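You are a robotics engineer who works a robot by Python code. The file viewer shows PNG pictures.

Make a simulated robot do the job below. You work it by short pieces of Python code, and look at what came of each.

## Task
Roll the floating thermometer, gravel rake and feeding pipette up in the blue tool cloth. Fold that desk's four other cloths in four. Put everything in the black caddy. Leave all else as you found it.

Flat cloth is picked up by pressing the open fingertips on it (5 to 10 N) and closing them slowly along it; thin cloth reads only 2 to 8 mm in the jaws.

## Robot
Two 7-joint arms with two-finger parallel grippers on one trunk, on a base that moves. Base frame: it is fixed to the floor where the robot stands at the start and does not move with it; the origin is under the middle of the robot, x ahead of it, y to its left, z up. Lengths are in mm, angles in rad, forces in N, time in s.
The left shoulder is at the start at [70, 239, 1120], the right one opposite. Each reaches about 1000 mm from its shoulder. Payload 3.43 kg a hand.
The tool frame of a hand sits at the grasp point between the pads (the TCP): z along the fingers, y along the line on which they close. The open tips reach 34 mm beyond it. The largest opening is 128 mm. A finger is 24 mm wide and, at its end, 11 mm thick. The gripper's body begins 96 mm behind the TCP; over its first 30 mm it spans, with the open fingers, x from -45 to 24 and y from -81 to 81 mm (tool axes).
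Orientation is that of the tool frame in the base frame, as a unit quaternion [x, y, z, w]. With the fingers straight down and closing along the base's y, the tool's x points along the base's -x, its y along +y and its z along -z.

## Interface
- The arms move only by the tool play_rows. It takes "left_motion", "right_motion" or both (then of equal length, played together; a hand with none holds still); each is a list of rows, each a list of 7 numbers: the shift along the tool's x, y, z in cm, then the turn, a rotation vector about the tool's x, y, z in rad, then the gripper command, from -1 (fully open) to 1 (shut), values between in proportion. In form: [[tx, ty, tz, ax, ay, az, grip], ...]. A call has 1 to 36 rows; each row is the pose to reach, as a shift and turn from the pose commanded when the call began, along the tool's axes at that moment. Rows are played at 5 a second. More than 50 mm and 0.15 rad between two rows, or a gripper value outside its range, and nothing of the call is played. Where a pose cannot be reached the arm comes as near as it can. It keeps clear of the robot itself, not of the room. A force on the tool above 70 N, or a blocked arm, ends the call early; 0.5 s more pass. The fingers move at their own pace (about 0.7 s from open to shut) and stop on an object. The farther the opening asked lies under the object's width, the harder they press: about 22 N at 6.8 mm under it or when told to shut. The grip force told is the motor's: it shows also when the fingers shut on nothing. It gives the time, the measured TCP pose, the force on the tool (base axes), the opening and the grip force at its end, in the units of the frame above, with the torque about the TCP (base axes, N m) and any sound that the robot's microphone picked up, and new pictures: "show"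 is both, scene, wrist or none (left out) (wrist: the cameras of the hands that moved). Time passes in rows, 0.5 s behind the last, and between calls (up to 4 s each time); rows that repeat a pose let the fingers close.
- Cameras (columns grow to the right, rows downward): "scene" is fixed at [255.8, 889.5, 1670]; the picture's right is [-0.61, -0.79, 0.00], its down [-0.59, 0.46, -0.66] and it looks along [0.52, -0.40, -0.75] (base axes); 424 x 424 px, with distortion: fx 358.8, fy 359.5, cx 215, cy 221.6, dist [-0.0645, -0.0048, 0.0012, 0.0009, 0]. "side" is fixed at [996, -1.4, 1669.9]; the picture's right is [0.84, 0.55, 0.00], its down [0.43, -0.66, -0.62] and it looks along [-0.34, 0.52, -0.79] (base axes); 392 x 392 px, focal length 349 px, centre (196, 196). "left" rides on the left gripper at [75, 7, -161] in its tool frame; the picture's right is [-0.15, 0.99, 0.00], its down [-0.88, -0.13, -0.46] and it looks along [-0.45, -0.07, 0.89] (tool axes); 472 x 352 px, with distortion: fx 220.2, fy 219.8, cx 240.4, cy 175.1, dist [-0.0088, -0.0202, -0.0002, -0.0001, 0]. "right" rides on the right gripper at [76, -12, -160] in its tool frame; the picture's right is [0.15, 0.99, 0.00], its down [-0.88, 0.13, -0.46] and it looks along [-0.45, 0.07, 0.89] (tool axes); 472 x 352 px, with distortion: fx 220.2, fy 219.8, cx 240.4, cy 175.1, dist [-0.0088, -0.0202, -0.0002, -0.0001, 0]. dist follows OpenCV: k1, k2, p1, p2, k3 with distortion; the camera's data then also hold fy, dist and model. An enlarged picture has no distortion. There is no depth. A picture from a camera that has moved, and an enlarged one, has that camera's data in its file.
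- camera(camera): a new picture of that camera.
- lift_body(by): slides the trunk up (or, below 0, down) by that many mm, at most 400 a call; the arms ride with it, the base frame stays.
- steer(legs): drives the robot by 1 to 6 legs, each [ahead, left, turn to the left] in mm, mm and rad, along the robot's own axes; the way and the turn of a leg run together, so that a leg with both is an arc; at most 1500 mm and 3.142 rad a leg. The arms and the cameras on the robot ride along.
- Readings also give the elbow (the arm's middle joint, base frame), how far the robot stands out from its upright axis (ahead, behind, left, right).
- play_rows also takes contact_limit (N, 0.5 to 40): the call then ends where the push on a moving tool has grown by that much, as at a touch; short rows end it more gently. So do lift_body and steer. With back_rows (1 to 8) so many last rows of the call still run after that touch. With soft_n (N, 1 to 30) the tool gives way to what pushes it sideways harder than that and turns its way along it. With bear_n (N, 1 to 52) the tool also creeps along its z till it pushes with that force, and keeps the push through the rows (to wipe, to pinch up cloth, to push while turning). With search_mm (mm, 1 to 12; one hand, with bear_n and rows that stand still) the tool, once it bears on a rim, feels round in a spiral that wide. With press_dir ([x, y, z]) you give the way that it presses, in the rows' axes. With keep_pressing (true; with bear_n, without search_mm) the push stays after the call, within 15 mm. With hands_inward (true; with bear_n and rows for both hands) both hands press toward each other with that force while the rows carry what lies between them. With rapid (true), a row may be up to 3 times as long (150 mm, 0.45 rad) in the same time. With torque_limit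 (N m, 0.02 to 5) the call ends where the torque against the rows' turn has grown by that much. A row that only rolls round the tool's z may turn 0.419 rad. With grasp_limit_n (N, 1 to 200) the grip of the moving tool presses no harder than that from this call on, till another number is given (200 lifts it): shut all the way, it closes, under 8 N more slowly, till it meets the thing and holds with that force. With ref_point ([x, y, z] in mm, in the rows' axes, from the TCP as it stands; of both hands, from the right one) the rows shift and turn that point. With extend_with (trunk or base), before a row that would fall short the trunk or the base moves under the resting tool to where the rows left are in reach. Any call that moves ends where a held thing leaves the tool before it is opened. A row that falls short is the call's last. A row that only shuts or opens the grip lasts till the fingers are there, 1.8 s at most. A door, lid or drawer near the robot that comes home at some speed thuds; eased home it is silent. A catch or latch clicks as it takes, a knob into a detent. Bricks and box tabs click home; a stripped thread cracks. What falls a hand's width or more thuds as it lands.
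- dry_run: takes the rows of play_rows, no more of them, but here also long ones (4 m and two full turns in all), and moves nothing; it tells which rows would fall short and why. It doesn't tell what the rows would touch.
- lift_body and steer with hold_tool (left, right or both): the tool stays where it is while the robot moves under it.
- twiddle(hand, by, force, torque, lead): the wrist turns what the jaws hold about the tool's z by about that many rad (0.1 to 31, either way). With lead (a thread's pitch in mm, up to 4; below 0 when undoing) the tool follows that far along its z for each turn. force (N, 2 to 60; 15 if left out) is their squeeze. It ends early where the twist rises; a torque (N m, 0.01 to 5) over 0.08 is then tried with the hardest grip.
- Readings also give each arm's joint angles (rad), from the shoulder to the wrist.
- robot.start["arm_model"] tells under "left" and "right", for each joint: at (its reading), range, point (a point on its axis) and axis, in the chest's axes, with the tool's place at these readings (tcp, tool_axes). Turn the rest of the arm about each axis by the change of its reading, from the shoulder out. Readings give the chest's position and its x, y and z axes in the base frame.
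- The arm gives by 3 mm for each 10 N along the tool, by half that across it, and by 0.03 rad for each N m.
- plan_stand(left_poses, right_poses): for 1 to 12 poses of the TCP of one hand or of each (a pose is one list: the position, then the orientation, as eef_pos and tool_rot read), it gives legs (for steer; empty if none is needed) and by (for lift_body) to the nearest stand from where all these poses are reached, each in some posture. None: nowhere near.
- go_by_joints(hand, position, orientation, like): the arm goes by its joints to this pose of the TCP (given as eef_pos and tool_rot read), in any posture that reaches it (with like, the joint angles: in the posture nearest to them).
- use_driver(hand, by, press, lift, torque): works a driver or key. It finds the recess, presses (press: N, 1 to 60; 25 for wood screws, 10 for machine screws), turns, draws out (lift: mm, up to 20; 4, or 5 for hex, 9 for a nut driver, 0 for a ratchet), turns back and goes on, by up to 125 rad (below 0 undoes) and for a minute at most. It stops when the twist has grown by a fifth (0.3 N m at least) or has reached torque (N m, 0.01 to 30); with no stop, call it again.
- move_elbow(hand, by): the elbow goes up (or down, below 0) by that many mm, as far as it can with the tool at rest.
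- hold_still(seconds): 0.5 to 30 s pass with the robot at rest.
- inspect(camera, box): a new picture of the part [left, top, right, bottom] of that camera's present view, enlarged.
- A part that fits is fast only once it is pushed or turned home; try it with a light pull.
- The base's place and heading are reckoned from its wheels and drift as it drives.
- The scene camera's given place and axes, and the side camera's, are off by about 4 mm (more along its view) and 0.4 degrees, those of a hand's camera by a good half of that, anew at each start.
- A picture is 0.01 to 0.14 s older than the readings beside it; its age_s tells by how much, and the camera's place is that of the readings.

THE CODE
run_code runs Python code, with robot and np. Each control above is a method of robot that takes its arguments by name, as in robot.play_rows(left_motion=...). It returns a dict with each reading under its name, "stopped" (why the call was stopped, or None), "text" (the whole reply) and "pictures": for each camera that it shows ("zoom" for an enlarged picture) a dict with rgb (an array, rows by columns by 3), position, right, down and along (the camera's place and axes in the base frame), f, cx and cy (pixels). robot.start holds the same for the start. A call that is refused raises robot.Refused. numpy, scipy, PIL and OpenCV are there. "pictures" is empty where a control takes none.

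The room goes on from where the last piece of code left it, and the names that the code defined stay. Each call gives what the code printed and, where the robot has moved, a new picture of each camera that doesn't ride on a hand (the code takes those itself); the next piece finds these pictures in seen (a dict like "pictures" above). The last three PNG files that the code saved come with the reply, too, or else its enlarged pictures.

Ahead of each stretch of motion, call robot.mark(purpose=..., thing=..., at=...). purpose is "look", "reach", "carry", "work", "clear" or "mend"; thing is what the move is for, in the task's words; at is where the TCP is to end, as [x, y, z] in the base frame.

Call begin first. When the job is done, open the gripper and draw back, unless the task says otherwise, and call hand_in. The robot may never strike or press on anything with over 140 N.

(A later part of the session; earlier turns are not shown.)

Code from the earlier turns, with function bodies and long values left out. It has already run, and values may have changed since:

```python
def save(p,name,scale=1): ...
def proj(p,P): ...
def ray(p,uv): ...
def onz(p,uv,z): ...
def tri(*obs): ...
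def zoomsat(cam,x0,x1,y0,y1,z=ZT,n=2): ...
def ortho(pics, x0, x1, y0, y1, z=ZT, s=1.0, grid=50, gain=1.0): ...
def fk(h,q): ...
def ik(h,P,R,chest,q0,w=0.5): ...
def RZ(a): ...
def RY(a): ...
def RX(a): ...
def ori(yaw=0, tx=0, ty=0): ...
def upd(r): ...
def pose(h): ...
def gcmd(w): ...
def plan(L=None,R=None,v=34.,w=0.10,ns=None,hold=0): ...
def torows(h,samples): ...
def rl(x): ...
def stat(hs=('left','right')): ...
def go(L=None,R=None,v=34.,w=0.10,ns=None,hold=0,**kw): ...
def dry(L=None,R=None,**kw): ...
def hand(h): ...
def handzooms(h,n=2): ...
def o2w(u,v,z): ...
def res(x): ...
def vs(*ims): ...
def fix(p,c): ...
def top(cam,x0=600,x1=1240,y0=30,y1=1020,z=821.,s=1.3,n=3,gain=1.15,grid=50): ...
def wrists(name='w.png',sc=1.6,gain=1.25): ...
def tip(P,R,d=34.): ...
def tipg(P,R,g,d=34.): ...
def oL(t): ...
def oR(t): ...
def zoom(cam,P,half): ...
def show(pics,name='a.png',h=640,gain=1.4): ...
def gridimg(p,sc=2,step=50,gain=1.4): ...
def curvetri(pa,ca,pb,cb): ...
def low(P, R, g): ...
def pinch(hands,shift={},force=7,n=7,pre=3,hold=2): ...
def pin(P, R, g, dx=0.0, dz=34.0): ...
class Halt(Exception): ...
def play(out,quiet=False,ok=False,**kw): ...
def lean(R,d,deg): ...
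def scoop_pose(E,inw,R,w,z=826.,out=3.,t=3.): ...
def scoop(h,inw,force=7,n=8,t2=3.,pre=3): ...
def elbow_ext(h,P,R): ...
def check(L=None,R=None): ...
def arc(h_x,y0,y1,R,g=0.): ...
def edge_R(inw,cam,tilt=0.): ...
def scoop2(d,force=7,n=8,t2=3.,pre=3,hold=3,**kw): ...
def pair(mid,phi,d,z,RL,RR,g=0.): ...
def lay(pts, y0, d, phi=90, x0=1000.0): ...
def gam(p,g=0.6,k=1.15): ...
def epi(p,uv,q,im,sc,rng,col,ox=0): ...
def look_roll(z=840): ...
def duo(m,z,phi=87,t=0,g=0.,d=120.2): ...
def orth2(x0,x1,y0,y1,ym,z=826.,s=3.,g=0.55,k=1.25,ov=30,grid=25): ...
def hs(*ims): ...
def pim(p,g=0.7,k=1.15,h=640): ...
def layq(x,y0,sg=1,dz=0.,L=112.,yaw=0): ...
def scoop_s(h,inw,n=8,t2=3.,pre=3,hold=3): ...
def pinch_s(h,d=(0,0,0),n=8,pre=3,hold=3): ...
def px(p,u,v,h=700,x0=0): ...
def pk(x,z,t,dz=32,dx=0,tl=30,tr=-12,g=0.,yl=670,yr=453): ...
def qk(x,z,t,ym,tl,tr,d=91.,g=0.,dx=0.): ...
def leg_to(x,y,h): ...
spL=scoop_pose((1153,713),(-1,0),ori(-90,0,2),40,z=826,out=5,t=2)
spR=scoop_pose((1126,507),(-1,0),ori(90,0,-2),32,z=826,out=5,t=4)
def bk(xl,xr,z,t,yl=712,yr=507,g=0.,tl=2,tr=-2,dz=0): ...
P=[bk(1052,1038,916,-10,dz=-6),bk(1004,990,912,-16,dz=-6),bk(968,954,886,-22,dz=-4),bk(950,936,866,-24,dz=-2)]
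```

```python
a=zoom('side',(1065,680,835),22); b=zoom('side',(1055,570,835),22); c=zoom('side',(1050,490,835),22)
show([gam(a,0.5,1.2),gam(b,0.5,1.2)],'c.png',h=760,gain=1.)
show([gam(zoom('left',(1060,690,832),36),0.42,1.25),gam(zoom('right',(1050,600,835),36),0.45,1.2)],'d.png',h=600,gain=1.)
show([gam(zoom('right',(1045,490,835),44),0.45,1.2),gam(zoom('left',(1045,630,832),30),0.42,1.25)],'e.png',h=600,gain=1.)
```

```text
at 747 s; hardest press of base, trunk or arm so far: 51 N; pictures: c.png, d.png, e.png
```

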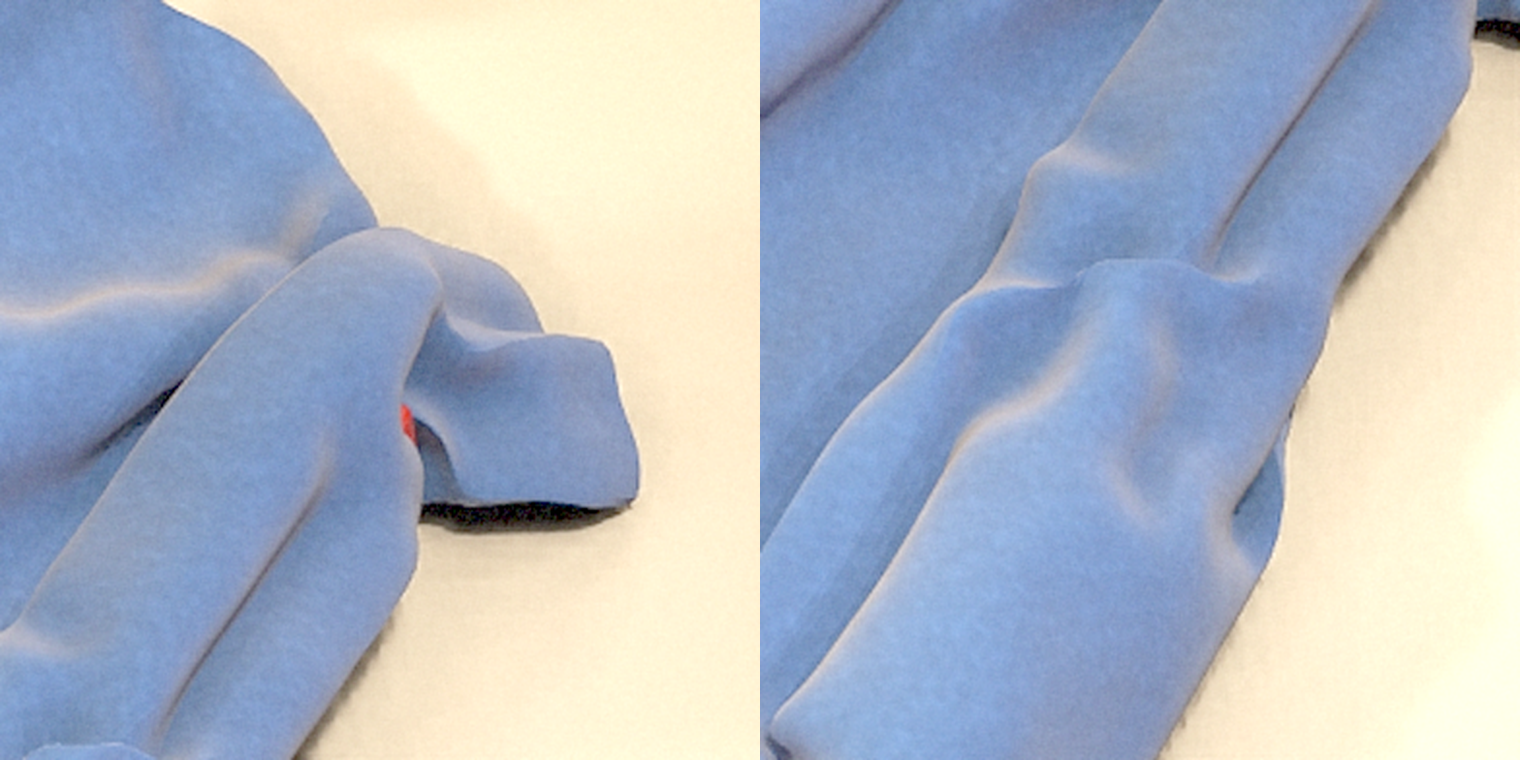

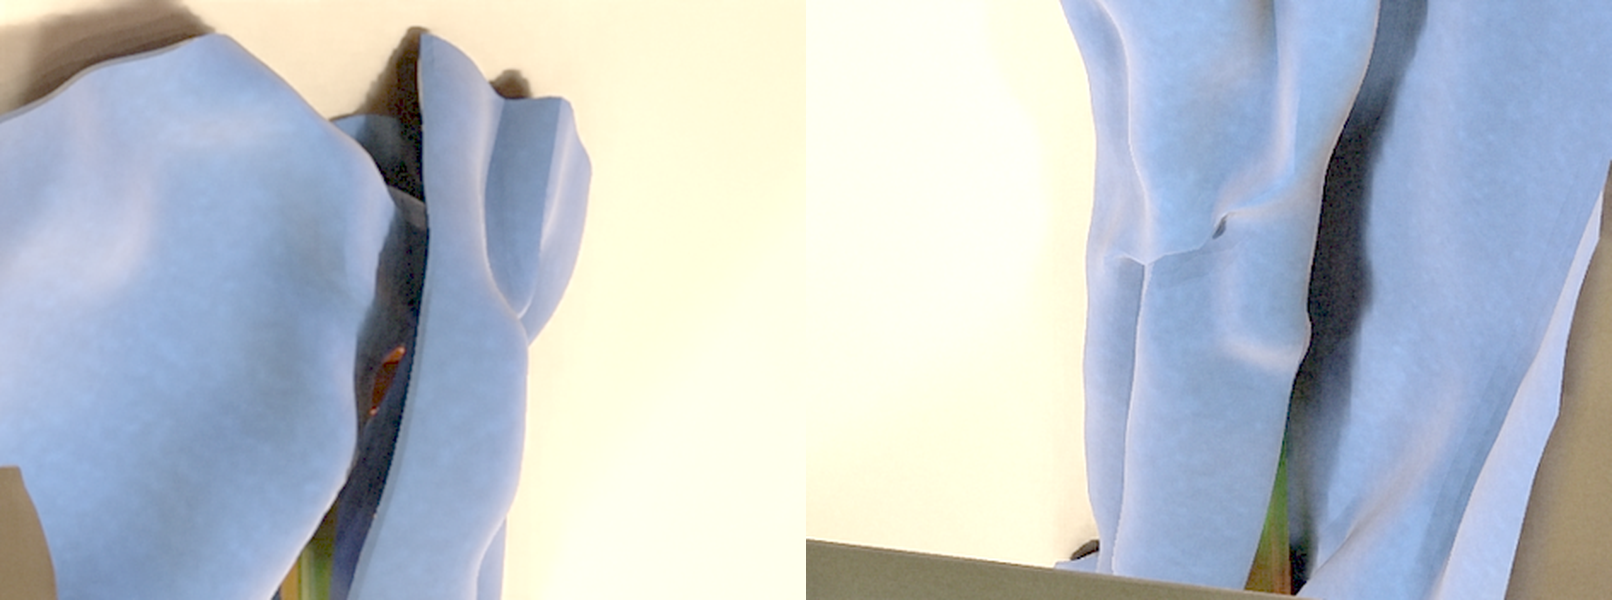

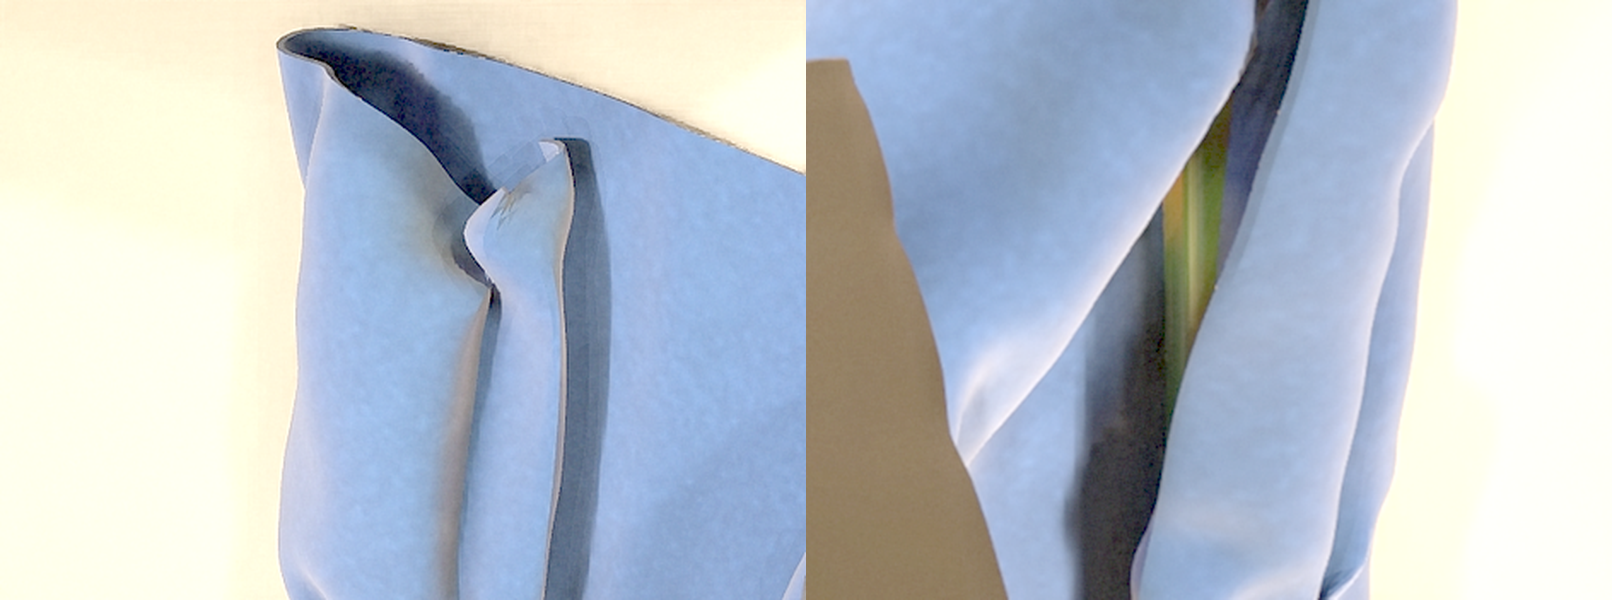

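```python
P=[bk(905,893,858,-24,yl=716,yr=509),bk(860,850,850,-24,yl=720,yr=511),bk(812,806,842,-26,yl=724,yr=513)]
Lp=[a for a,b in P]; Rp=[b for a,b in P]
check(Lp,Rp[-1:]); r=dry(Lp,Rp,v=14)
if 'every row' in r['text']:
    go(Lp,Rp,v=14,hold=1)
    hs(top('side',770,1130,420,780,z=828,s=2.2,grid=25),top('scene',770,1130,420,780,z=828,s=2.2,gain=1.,grid=25)).save('a.png')
    show([gam(zoom('side',(960,610,835),56),0.55,1.2)],'d.png',h=900,gain=1.)
```

```text
left [891. 717. 889.] 423 [ 708. 1032. 1216.]
left [846. 721. 881.] 404 [ 680. 1040. 1208.]
left [797. 725. 873.] 388 [ 643. 1047. 1198.]
right [791. 512. 873.] 465 [ 705.  170. 1036.]
dry 12 every row is in reach
left pos [797.4 725.3 873.3] z [ 0.43 -0.03 -0.9 ] F [-0.2, -0.4, -0.2] gap 1.9 gF 22.3 elb [656.0, 1046.0, 1202.0] q [ 0.55  0.96 -1.73  2.29 -0.03 -1.28  0.06]
right pos [791.5 512.7 872.5] z [ 0.44  0.03 -0.9 ] F [0.4, 0.4, -1.7] gap 1.9 gF 4.7 elb [779.0, 180.0, 1071.0] q [ 0.55  0.22 -1.75  2.04  0.05 -1.8   0.26]
at 750 s; hardest press of base, trunk or arm so far: 51 N; pictures: scene, side, a.png, d.png
```

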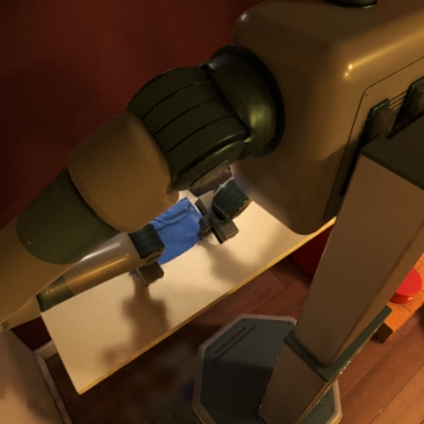

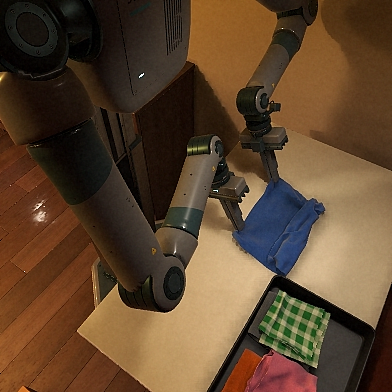

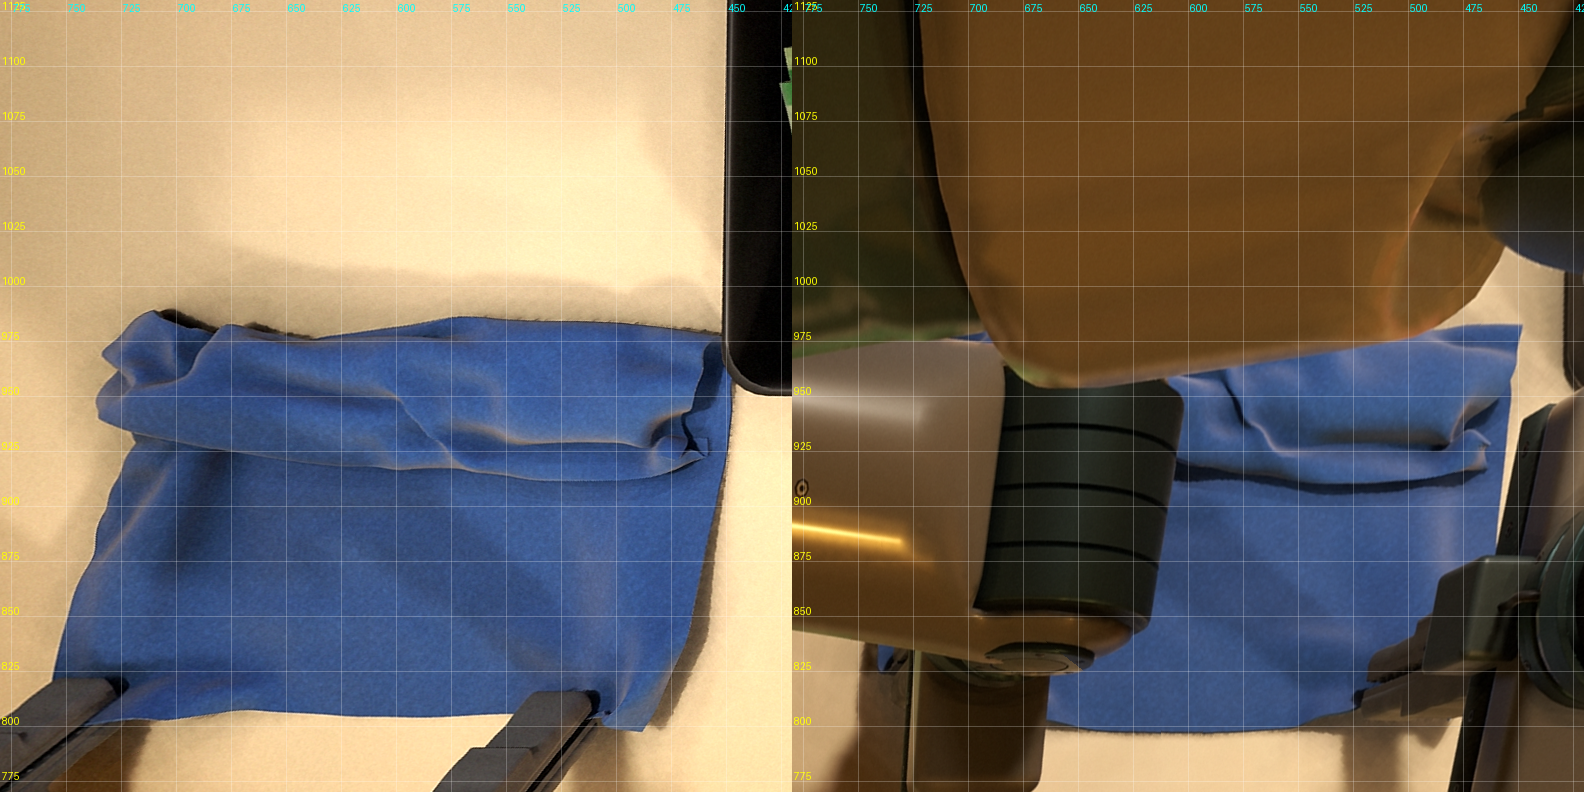

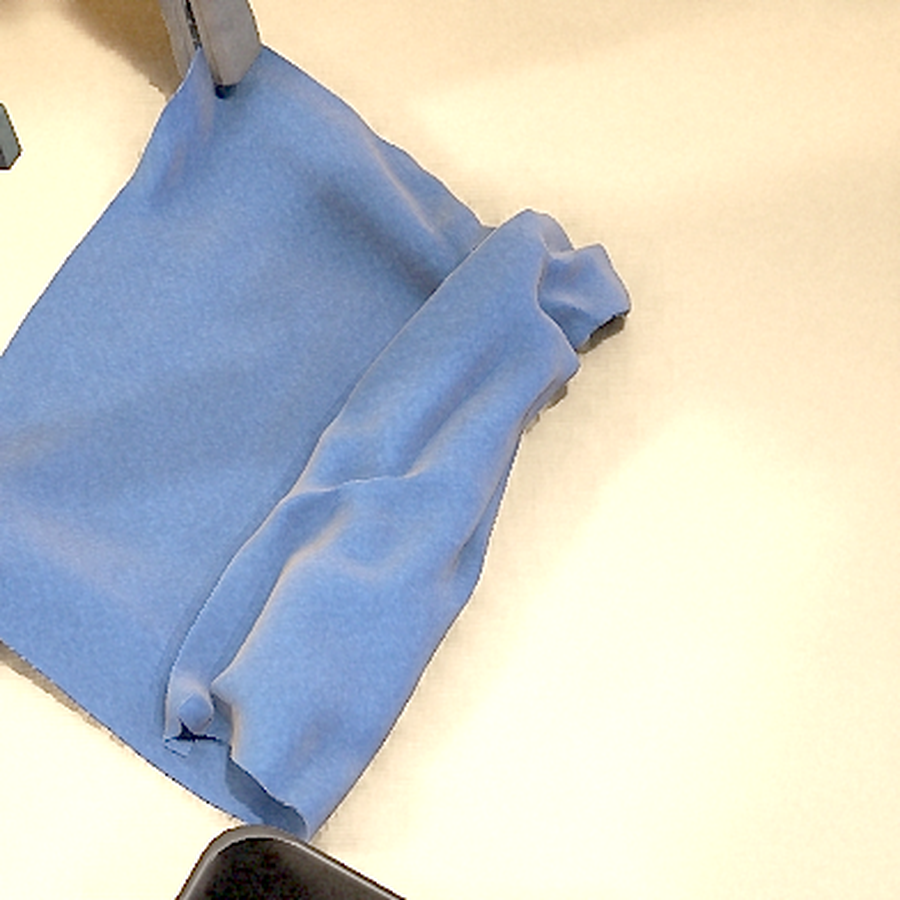

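```python
P=[bk(810,804,840,-26,yl=724,yr=513,g=16),bk(784,778,842,-20,yl=724,yr=513,g=16),bk(790,784,880,-12,yl=724,yr=510,g=22),bk(915,905,905,0,yl=700,yr=510,g=32,tl=14,tr=-12)]
Lp=[a for a,b in P]; Rp=[b for a,b in P]
check(Lp,None); r=dry(Lp,Rp,ns=[3,2,2,0])
if 'every row' in r['text']:
    go(Lp,Rp,ns=[3,2,2,0])
    orth2(780,1020,430,780,600,z=832,s=3.,g=0.5,k=1.2,ov=70,grid=25).save('b.png')
    show([gam(zoom('left',(945,700,832),50),0.45,1.25),gam(zoom('right',(940,495,835),50),0.45,1.2)],'c.png',h=600,gain=1.)
    show([gam(zoom('scene',(940,690,832),20),0.45,1.25),gam(zoom('scene',(930,600,832),46),0.5,1.2)],'d.png',h=720,gain=1.)
```

```text
left [795. 725. 871.] 389 [ 641. 1047. 1197.]
left [772. 725. 874.] 378 [ 643. 1050. 1202.]
left [783. 725. 913.] 356 [ 676. 1055. 1229.]
left [915. 708. 938.] 471 [ 755. 1041. 1281.]
dry 11 every row is in reach
left pos [914.  707.8 938.9] z [ 0.01 -0.25 -0.97] F [-0.6, -0.2, -1.8] gap 31.9 gF 0.2 elb [753.0, 1044.0, 1280.0] q [ 0.99  0.93 -1.62  2.04  1.12 -1.06 -0.47]
right pos [904.6 503.1 938.9] z [-0.    0.21 -0.98] F [0.4, 0.7, -1.0] gap 32.2 gF 0.0 elb [843.0, 121.0, 1132.0] q [ 0.72  0.36 -1.31  1.96  0.82 -1.54 -0.1 ]
at 753 s; hardest press of base, trunk or arm so far: 51 N; pictures: scene, side, b.png, c.png, d.png
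```

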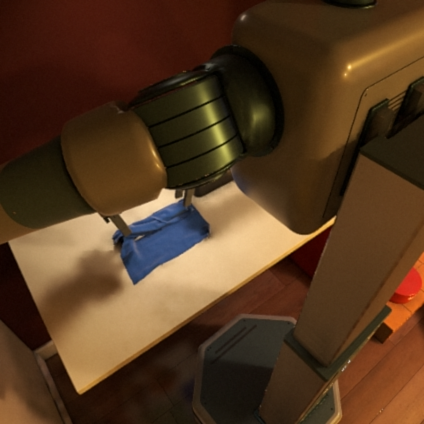

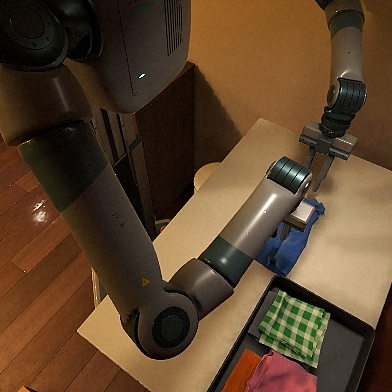

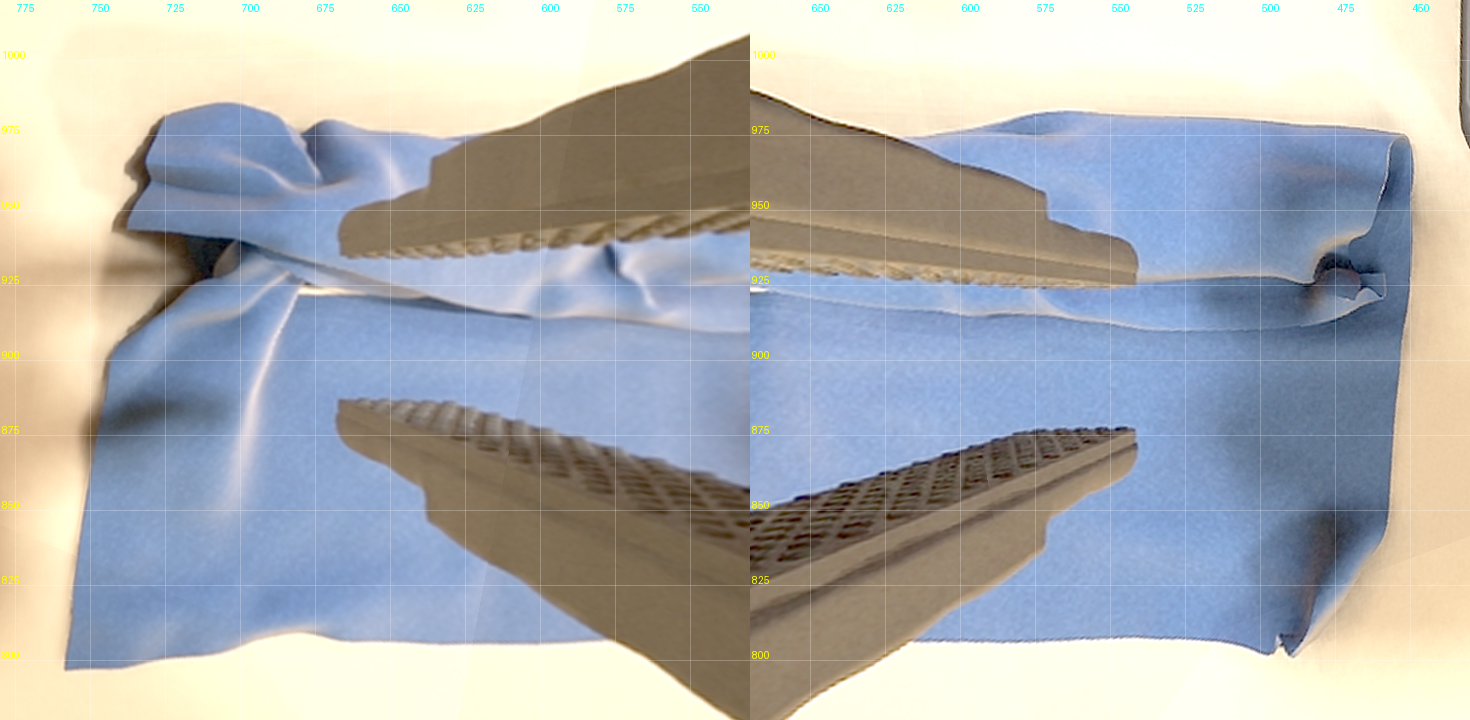

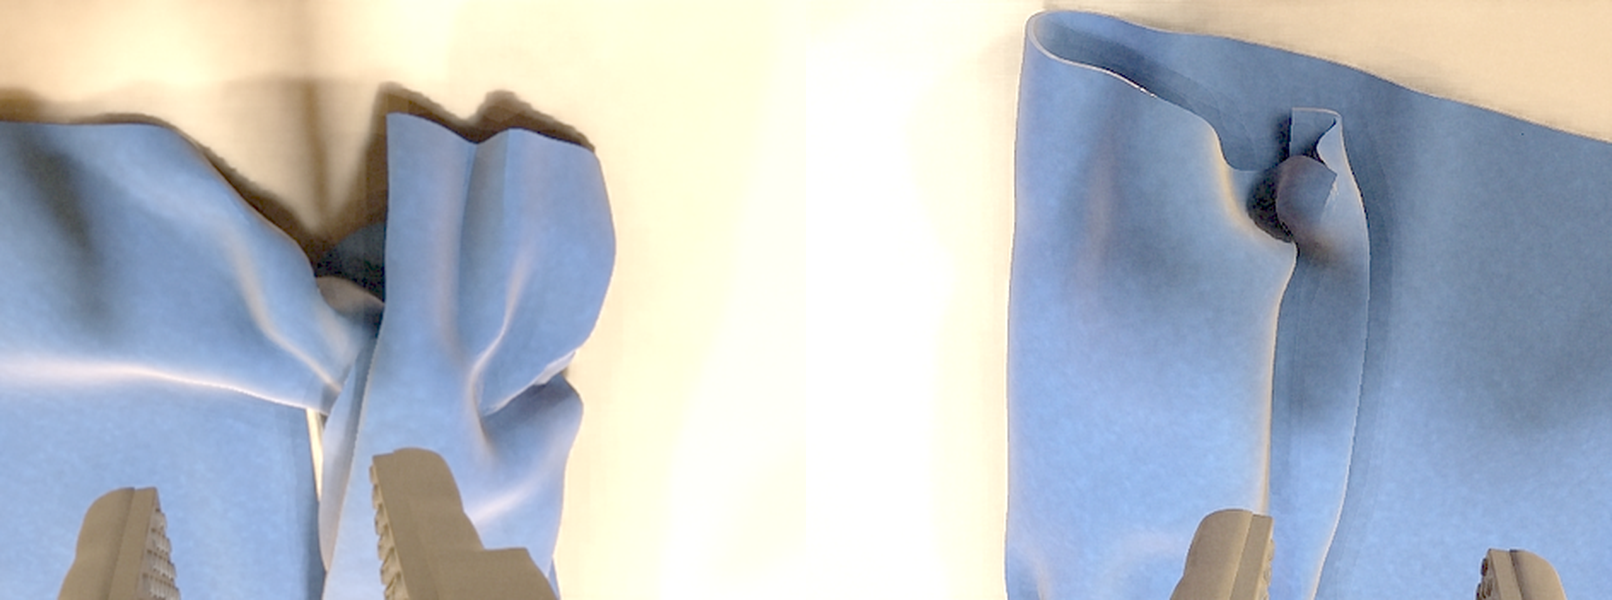

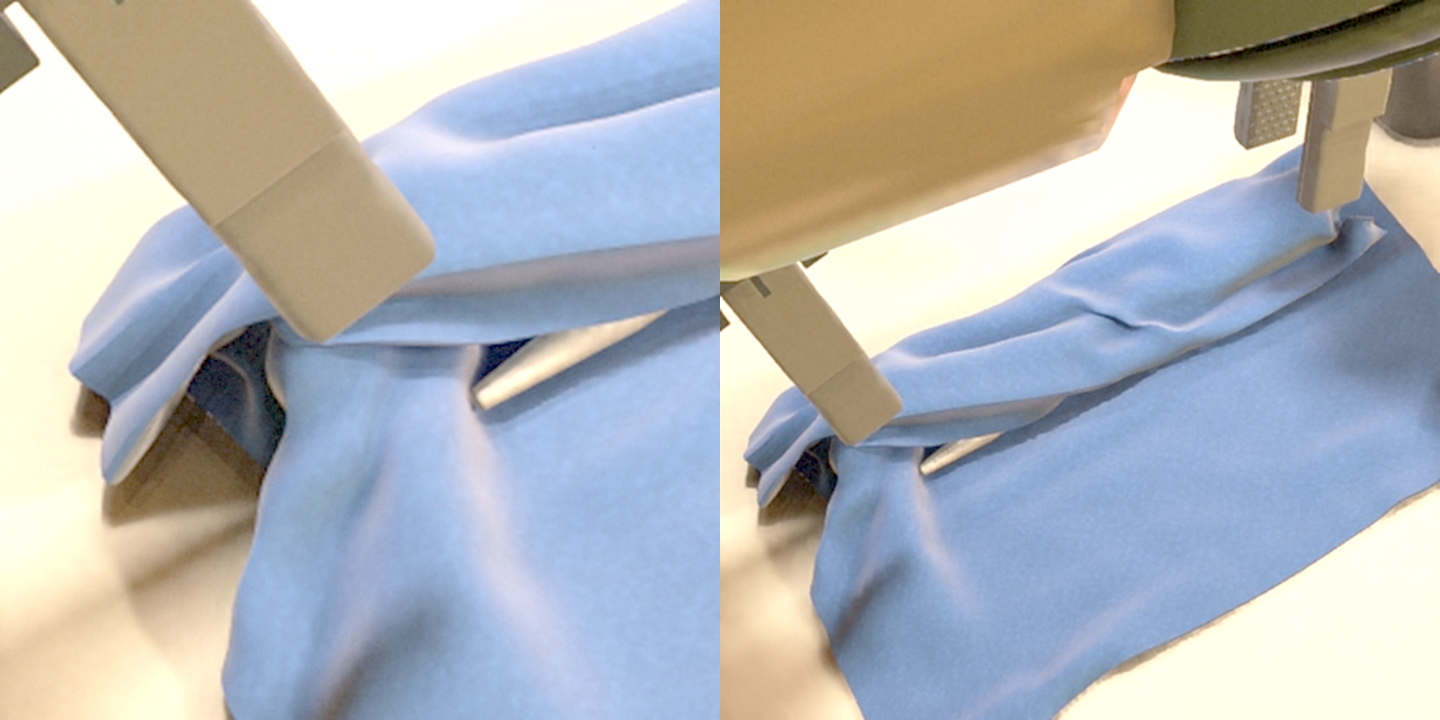

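```python
zl=zoom('left',(945,700,832),50); zs=zoom('scene',(940,690,832),20); zr=zoom('right',(940,495,835),50); zs2=zoom('scene',(930,600,832),46)
W0=int(zl['rgb'].shape[1]*600/zl['rgb'].shape[0])
print('L corner',tri((zl,px(zl,388,113,600)),(zs,px(zs,108,482,720))))
print('L valley',tri((zl,px(zl,472,143,600)),(zs,px(zs,108,402,720))))
print('L ridge2',tri((zl,px(zl,510,129,600)),(zs,px(zs,72,372,720))))
print('pip tip',tri((zl,px(zl,313,410,600)),(zs,px(zs,480,402,720))))
print('R corner',tri((zr,px(zr,1338,112,600,W0)),(zs2,px(zs2,1385,232,720,720))))
zs3=zoom('scene',(935,485,832),14); zd=zoom('side',(935,480,832),16)
show([gam(zs3,0.45,1.25),gam(zd,0.5,1.2)],'d.png',h=720,gain=1.)
print(zs3['rgb'].shape)
```

```text
L corner (array([944.438, 736.505, 831.661]), [1.1, 1.1])
L valley (array([959.414, 728.723, 831.838]), [1.1, 1.1])
L ridge2 (array([965.837, 731.296, 835.354]), [1.2, 1.2])
pip tip (array([923.675, 678.211, 829.402]), [0.3, 0.3])
R corner (array([921.682, 461.085, 823.716]), [0.8, 0.8])
(424, 424, 3)
at 753 s; hardest press of base, trunk or arm so far: 51 N; pictures: d.png
```

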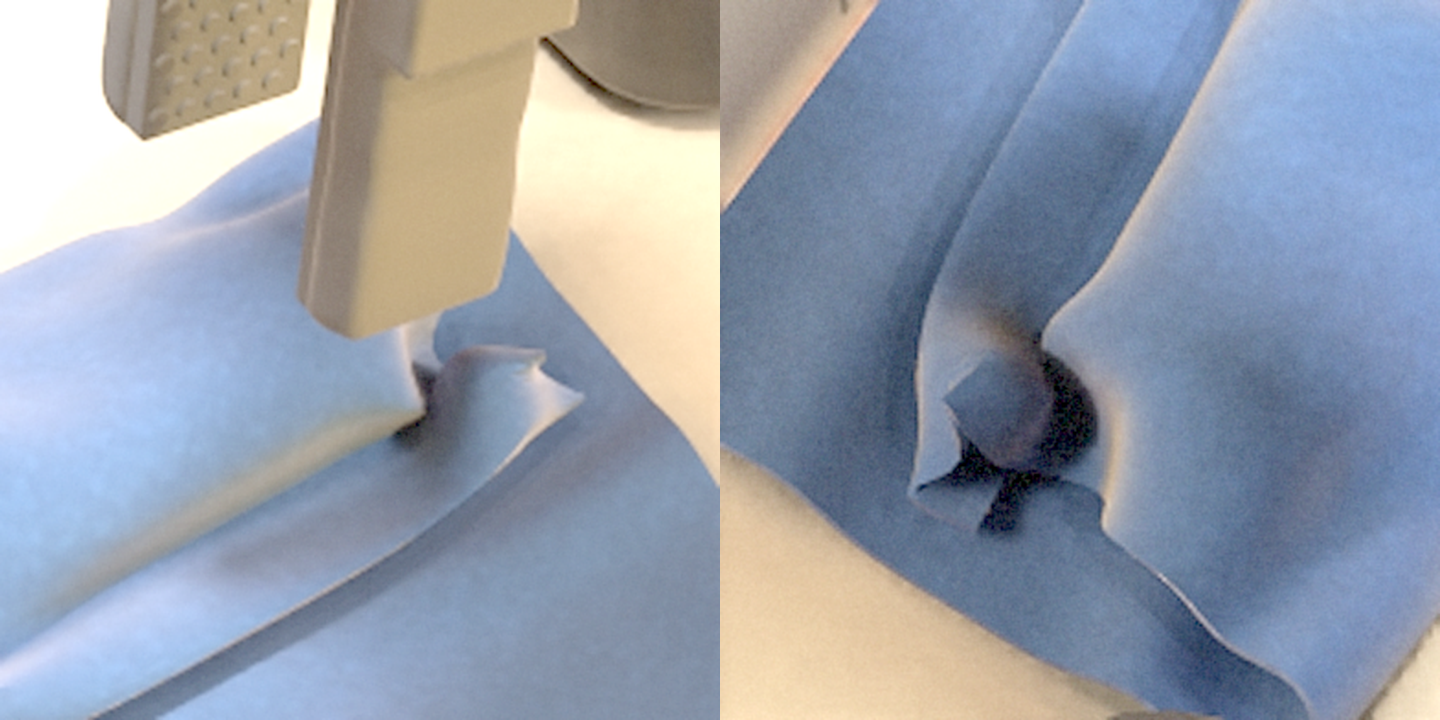

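```python
robot.mark(purpose='mend',thing='blue tool cloth, inner flap',at=[948,602,859])
Lp=[tipg((950,724,852),ori(-90,0,3),34),tipg((951,724,824.5),ori(-90,0,0),34),tipg((951,724,824.5),ori(-90,0,0),34),tipg((964,724,824.5),ori(-90,0,0),0)]
Rp=[tipg((926,479,852),ori(90,0,-3),42),tipg((926,478,825),ori(90,0,0),42),tipg((926,478,825),ori(90,0,0),42),tipg((936,478,825),ori(90,0,0),0)]
go(Lp,Rp,ns=[0,3,1,7],hold=3)
show([gam(zoom('left',(960,724,830),60),0.45,1.25),gam(zoom('right',(936,478,830),60),0.45,1.25)],'c.png',h=600,gain=1.)
```

```text
left pos [963.6 724.8 857.8] z [-0.01 -0.   -1.  ] F [-0.3, 0.0, -0.8] gap 8.1 gF 11.0 elb [800.0, 984.0, 1241.0] q [ 0.97  0.73 -1.68  1.75  1.   -1.18 -0.46]
right pos [936.3 477.9 859.5] z [ 0. -0. -1.] F [0.1, 0.9, 0.4] gap 2.8 gF 21.9 elb [847.0, 151.0, 1127.0] q [ 0.73  0.3  -1.4   1.69  0.76 -1.56 -0.19]
at 762 s; hardest press of base, trunk or arm so far: 51 N; pictures: scene, side, c.png
```

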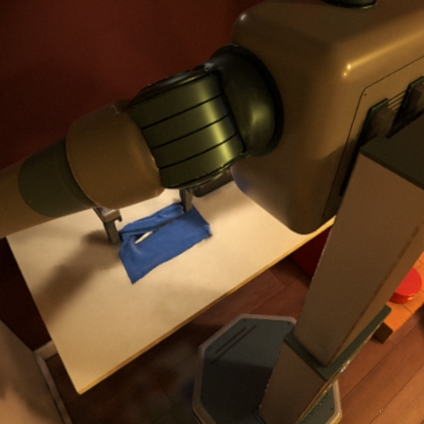

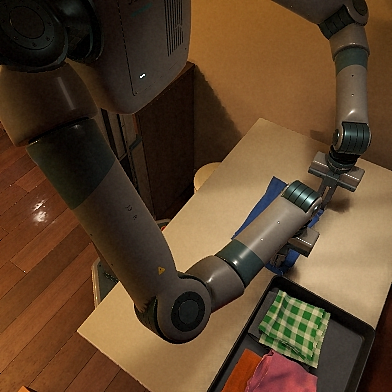

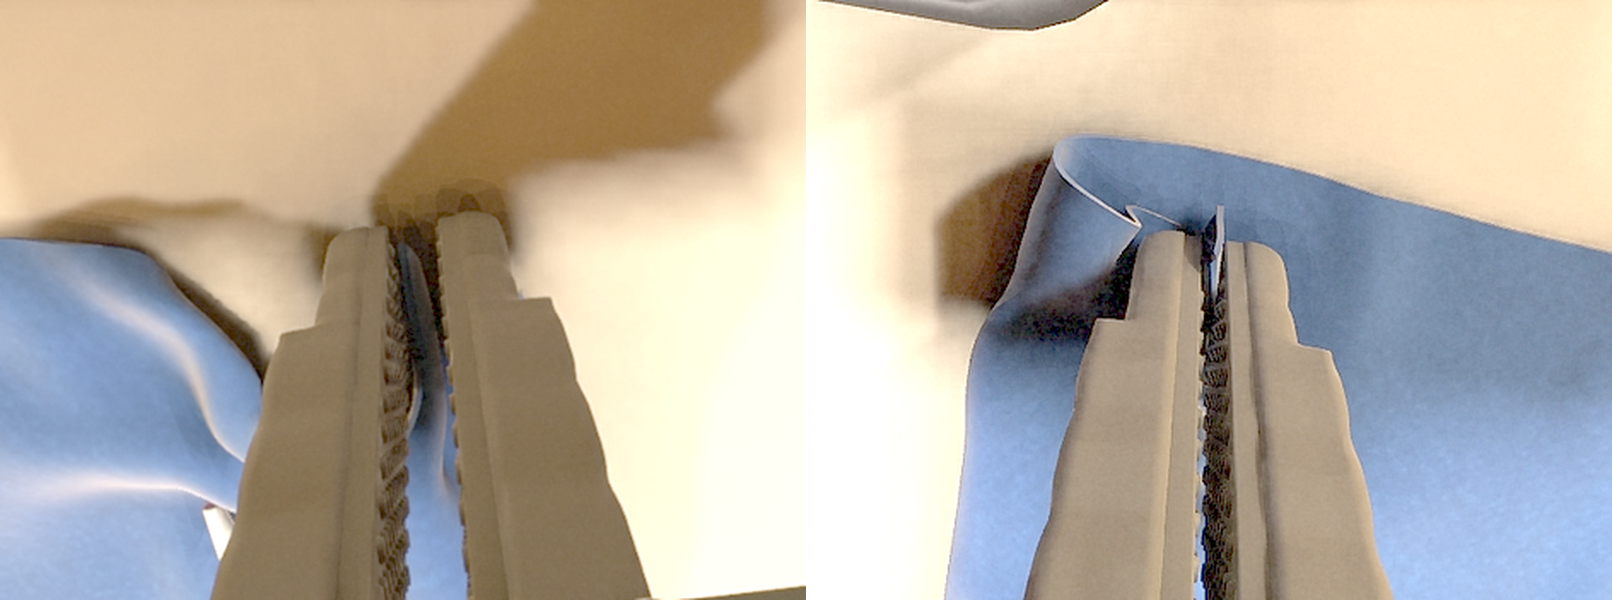

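```python
P=[bk(970,945,850,2,yl=725,yr=478,tl=0,tr=0,dz=3),bk(994,977,868,8,yl=727,yr=478,tl=2,tr=-2,dz=8),bk(1022,1014,866,14,yl=729,yr=477,tl=4,tr=-4,dz=4),bk(1040,1036,852,18,yl=730,yr=476,tl=6,tr=-6)]
go([a for a,b in P],[b for a,b in P],v=12,hold=1)
orth2(860,1080,430,780,600,z=830,s=3.,g=0.5,k=1.2,ov=70,grid=25).save('b.png')
show([gam(zoom('left',(965,680,832),70),0.5,1.2),gam(zoom('right',(960,520,835),70),0.5,1.2)],'c.png',h=600,gain=1.)
show([gam(zoom('scene',(965,670,832),20),0.5,1.2),gam(zoom('scene',(960,600,832),44),0.5,1.2)],'d.png',h=720,gain=1.)
```

```text
left pos [1051.3  733.3  884.8] z [-0.3  -0.1  -0.95] F [-0.4, -1.2, -1.9] gap 8.1 gF 11.7 elb [859.0, 921.0, 1253.0] q [ 1.07  0.55 -1.58  1.2   1.52 -1.36 -0.99]
right pos [1046.7  472.1  883.7] z [-0.3   0.11 -0.95] F [-0.2, 0.5, -0.7] gap 2.8 gF 22.0 elb [895.0, 195.0, 1172.0] q [ 0.87  0.2  -1.22  1.16  1.18 -1.55 -0.68]
at 766 s; hardest press of base, trunk or arm so far: 51 N; pictures: scene, side, b.png, c.png, d.png
```

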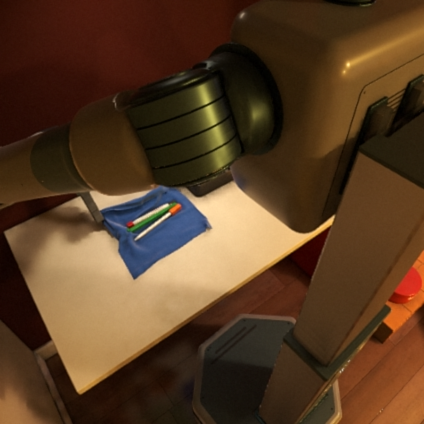

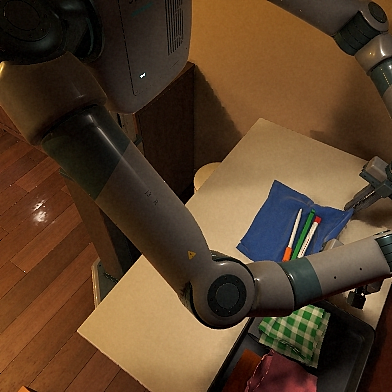

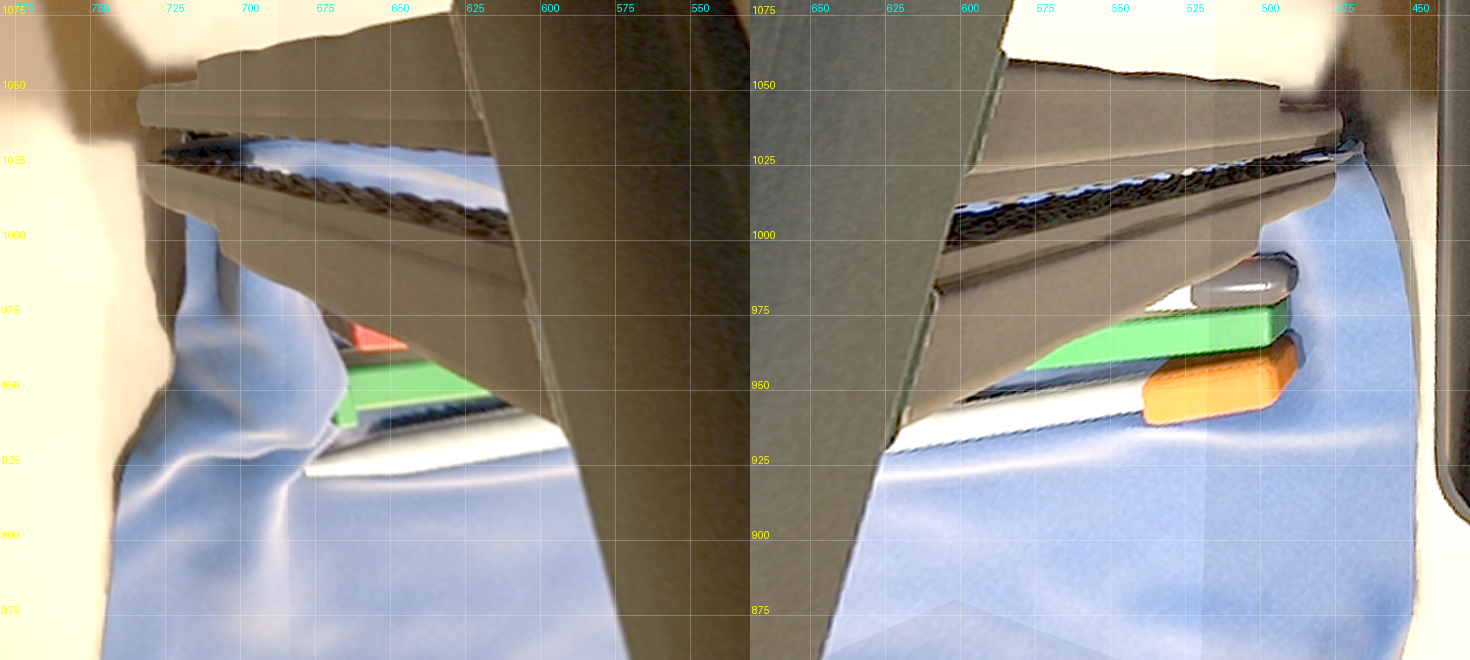

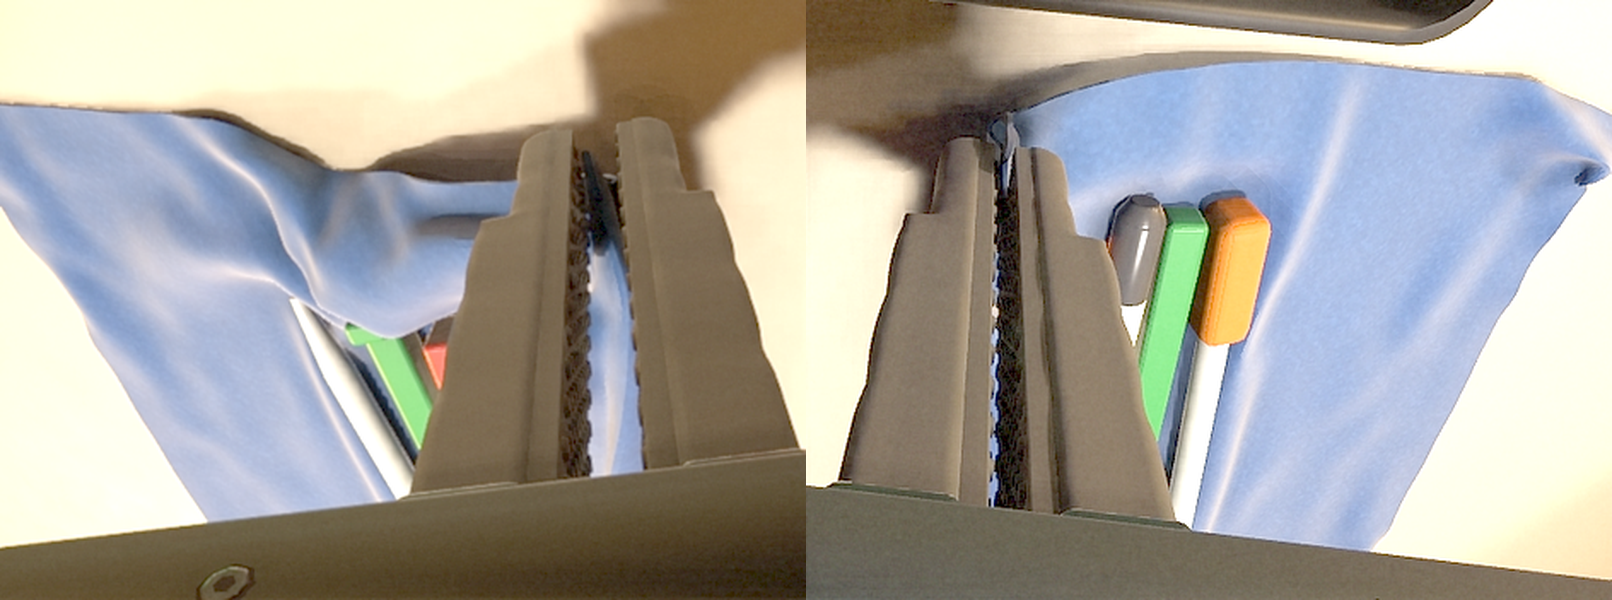

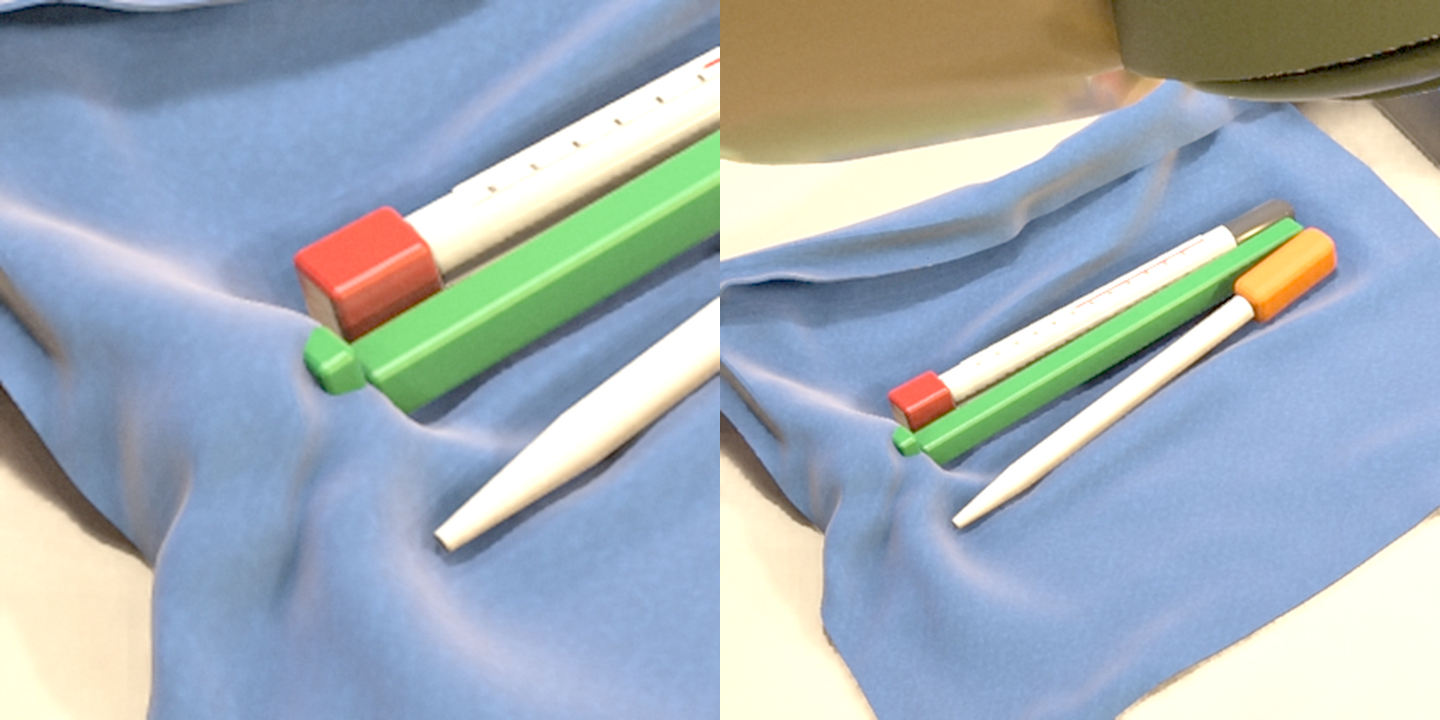

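```python
zs=zoom('scene',(955,665,835),14); zd=zoom('side',(955,665,835),14); zl=zoom('left',(950,668,835),26)
show([gam(zs,0.55,1.15),gam(zd,0.6,1.1)],'c.png',h=760,gain=1.)
show([gam(zl,0.5,1.15)],'d.png',h=700,gain=1.)
hs(top('side',880,1040,450,760,z=836,s=3.,grid=20)).save('a.png')
```

```text
at 766 s; hardest press of base, trunk or arm so far: 51 N; pictures: c.png, d.png, a.png
```

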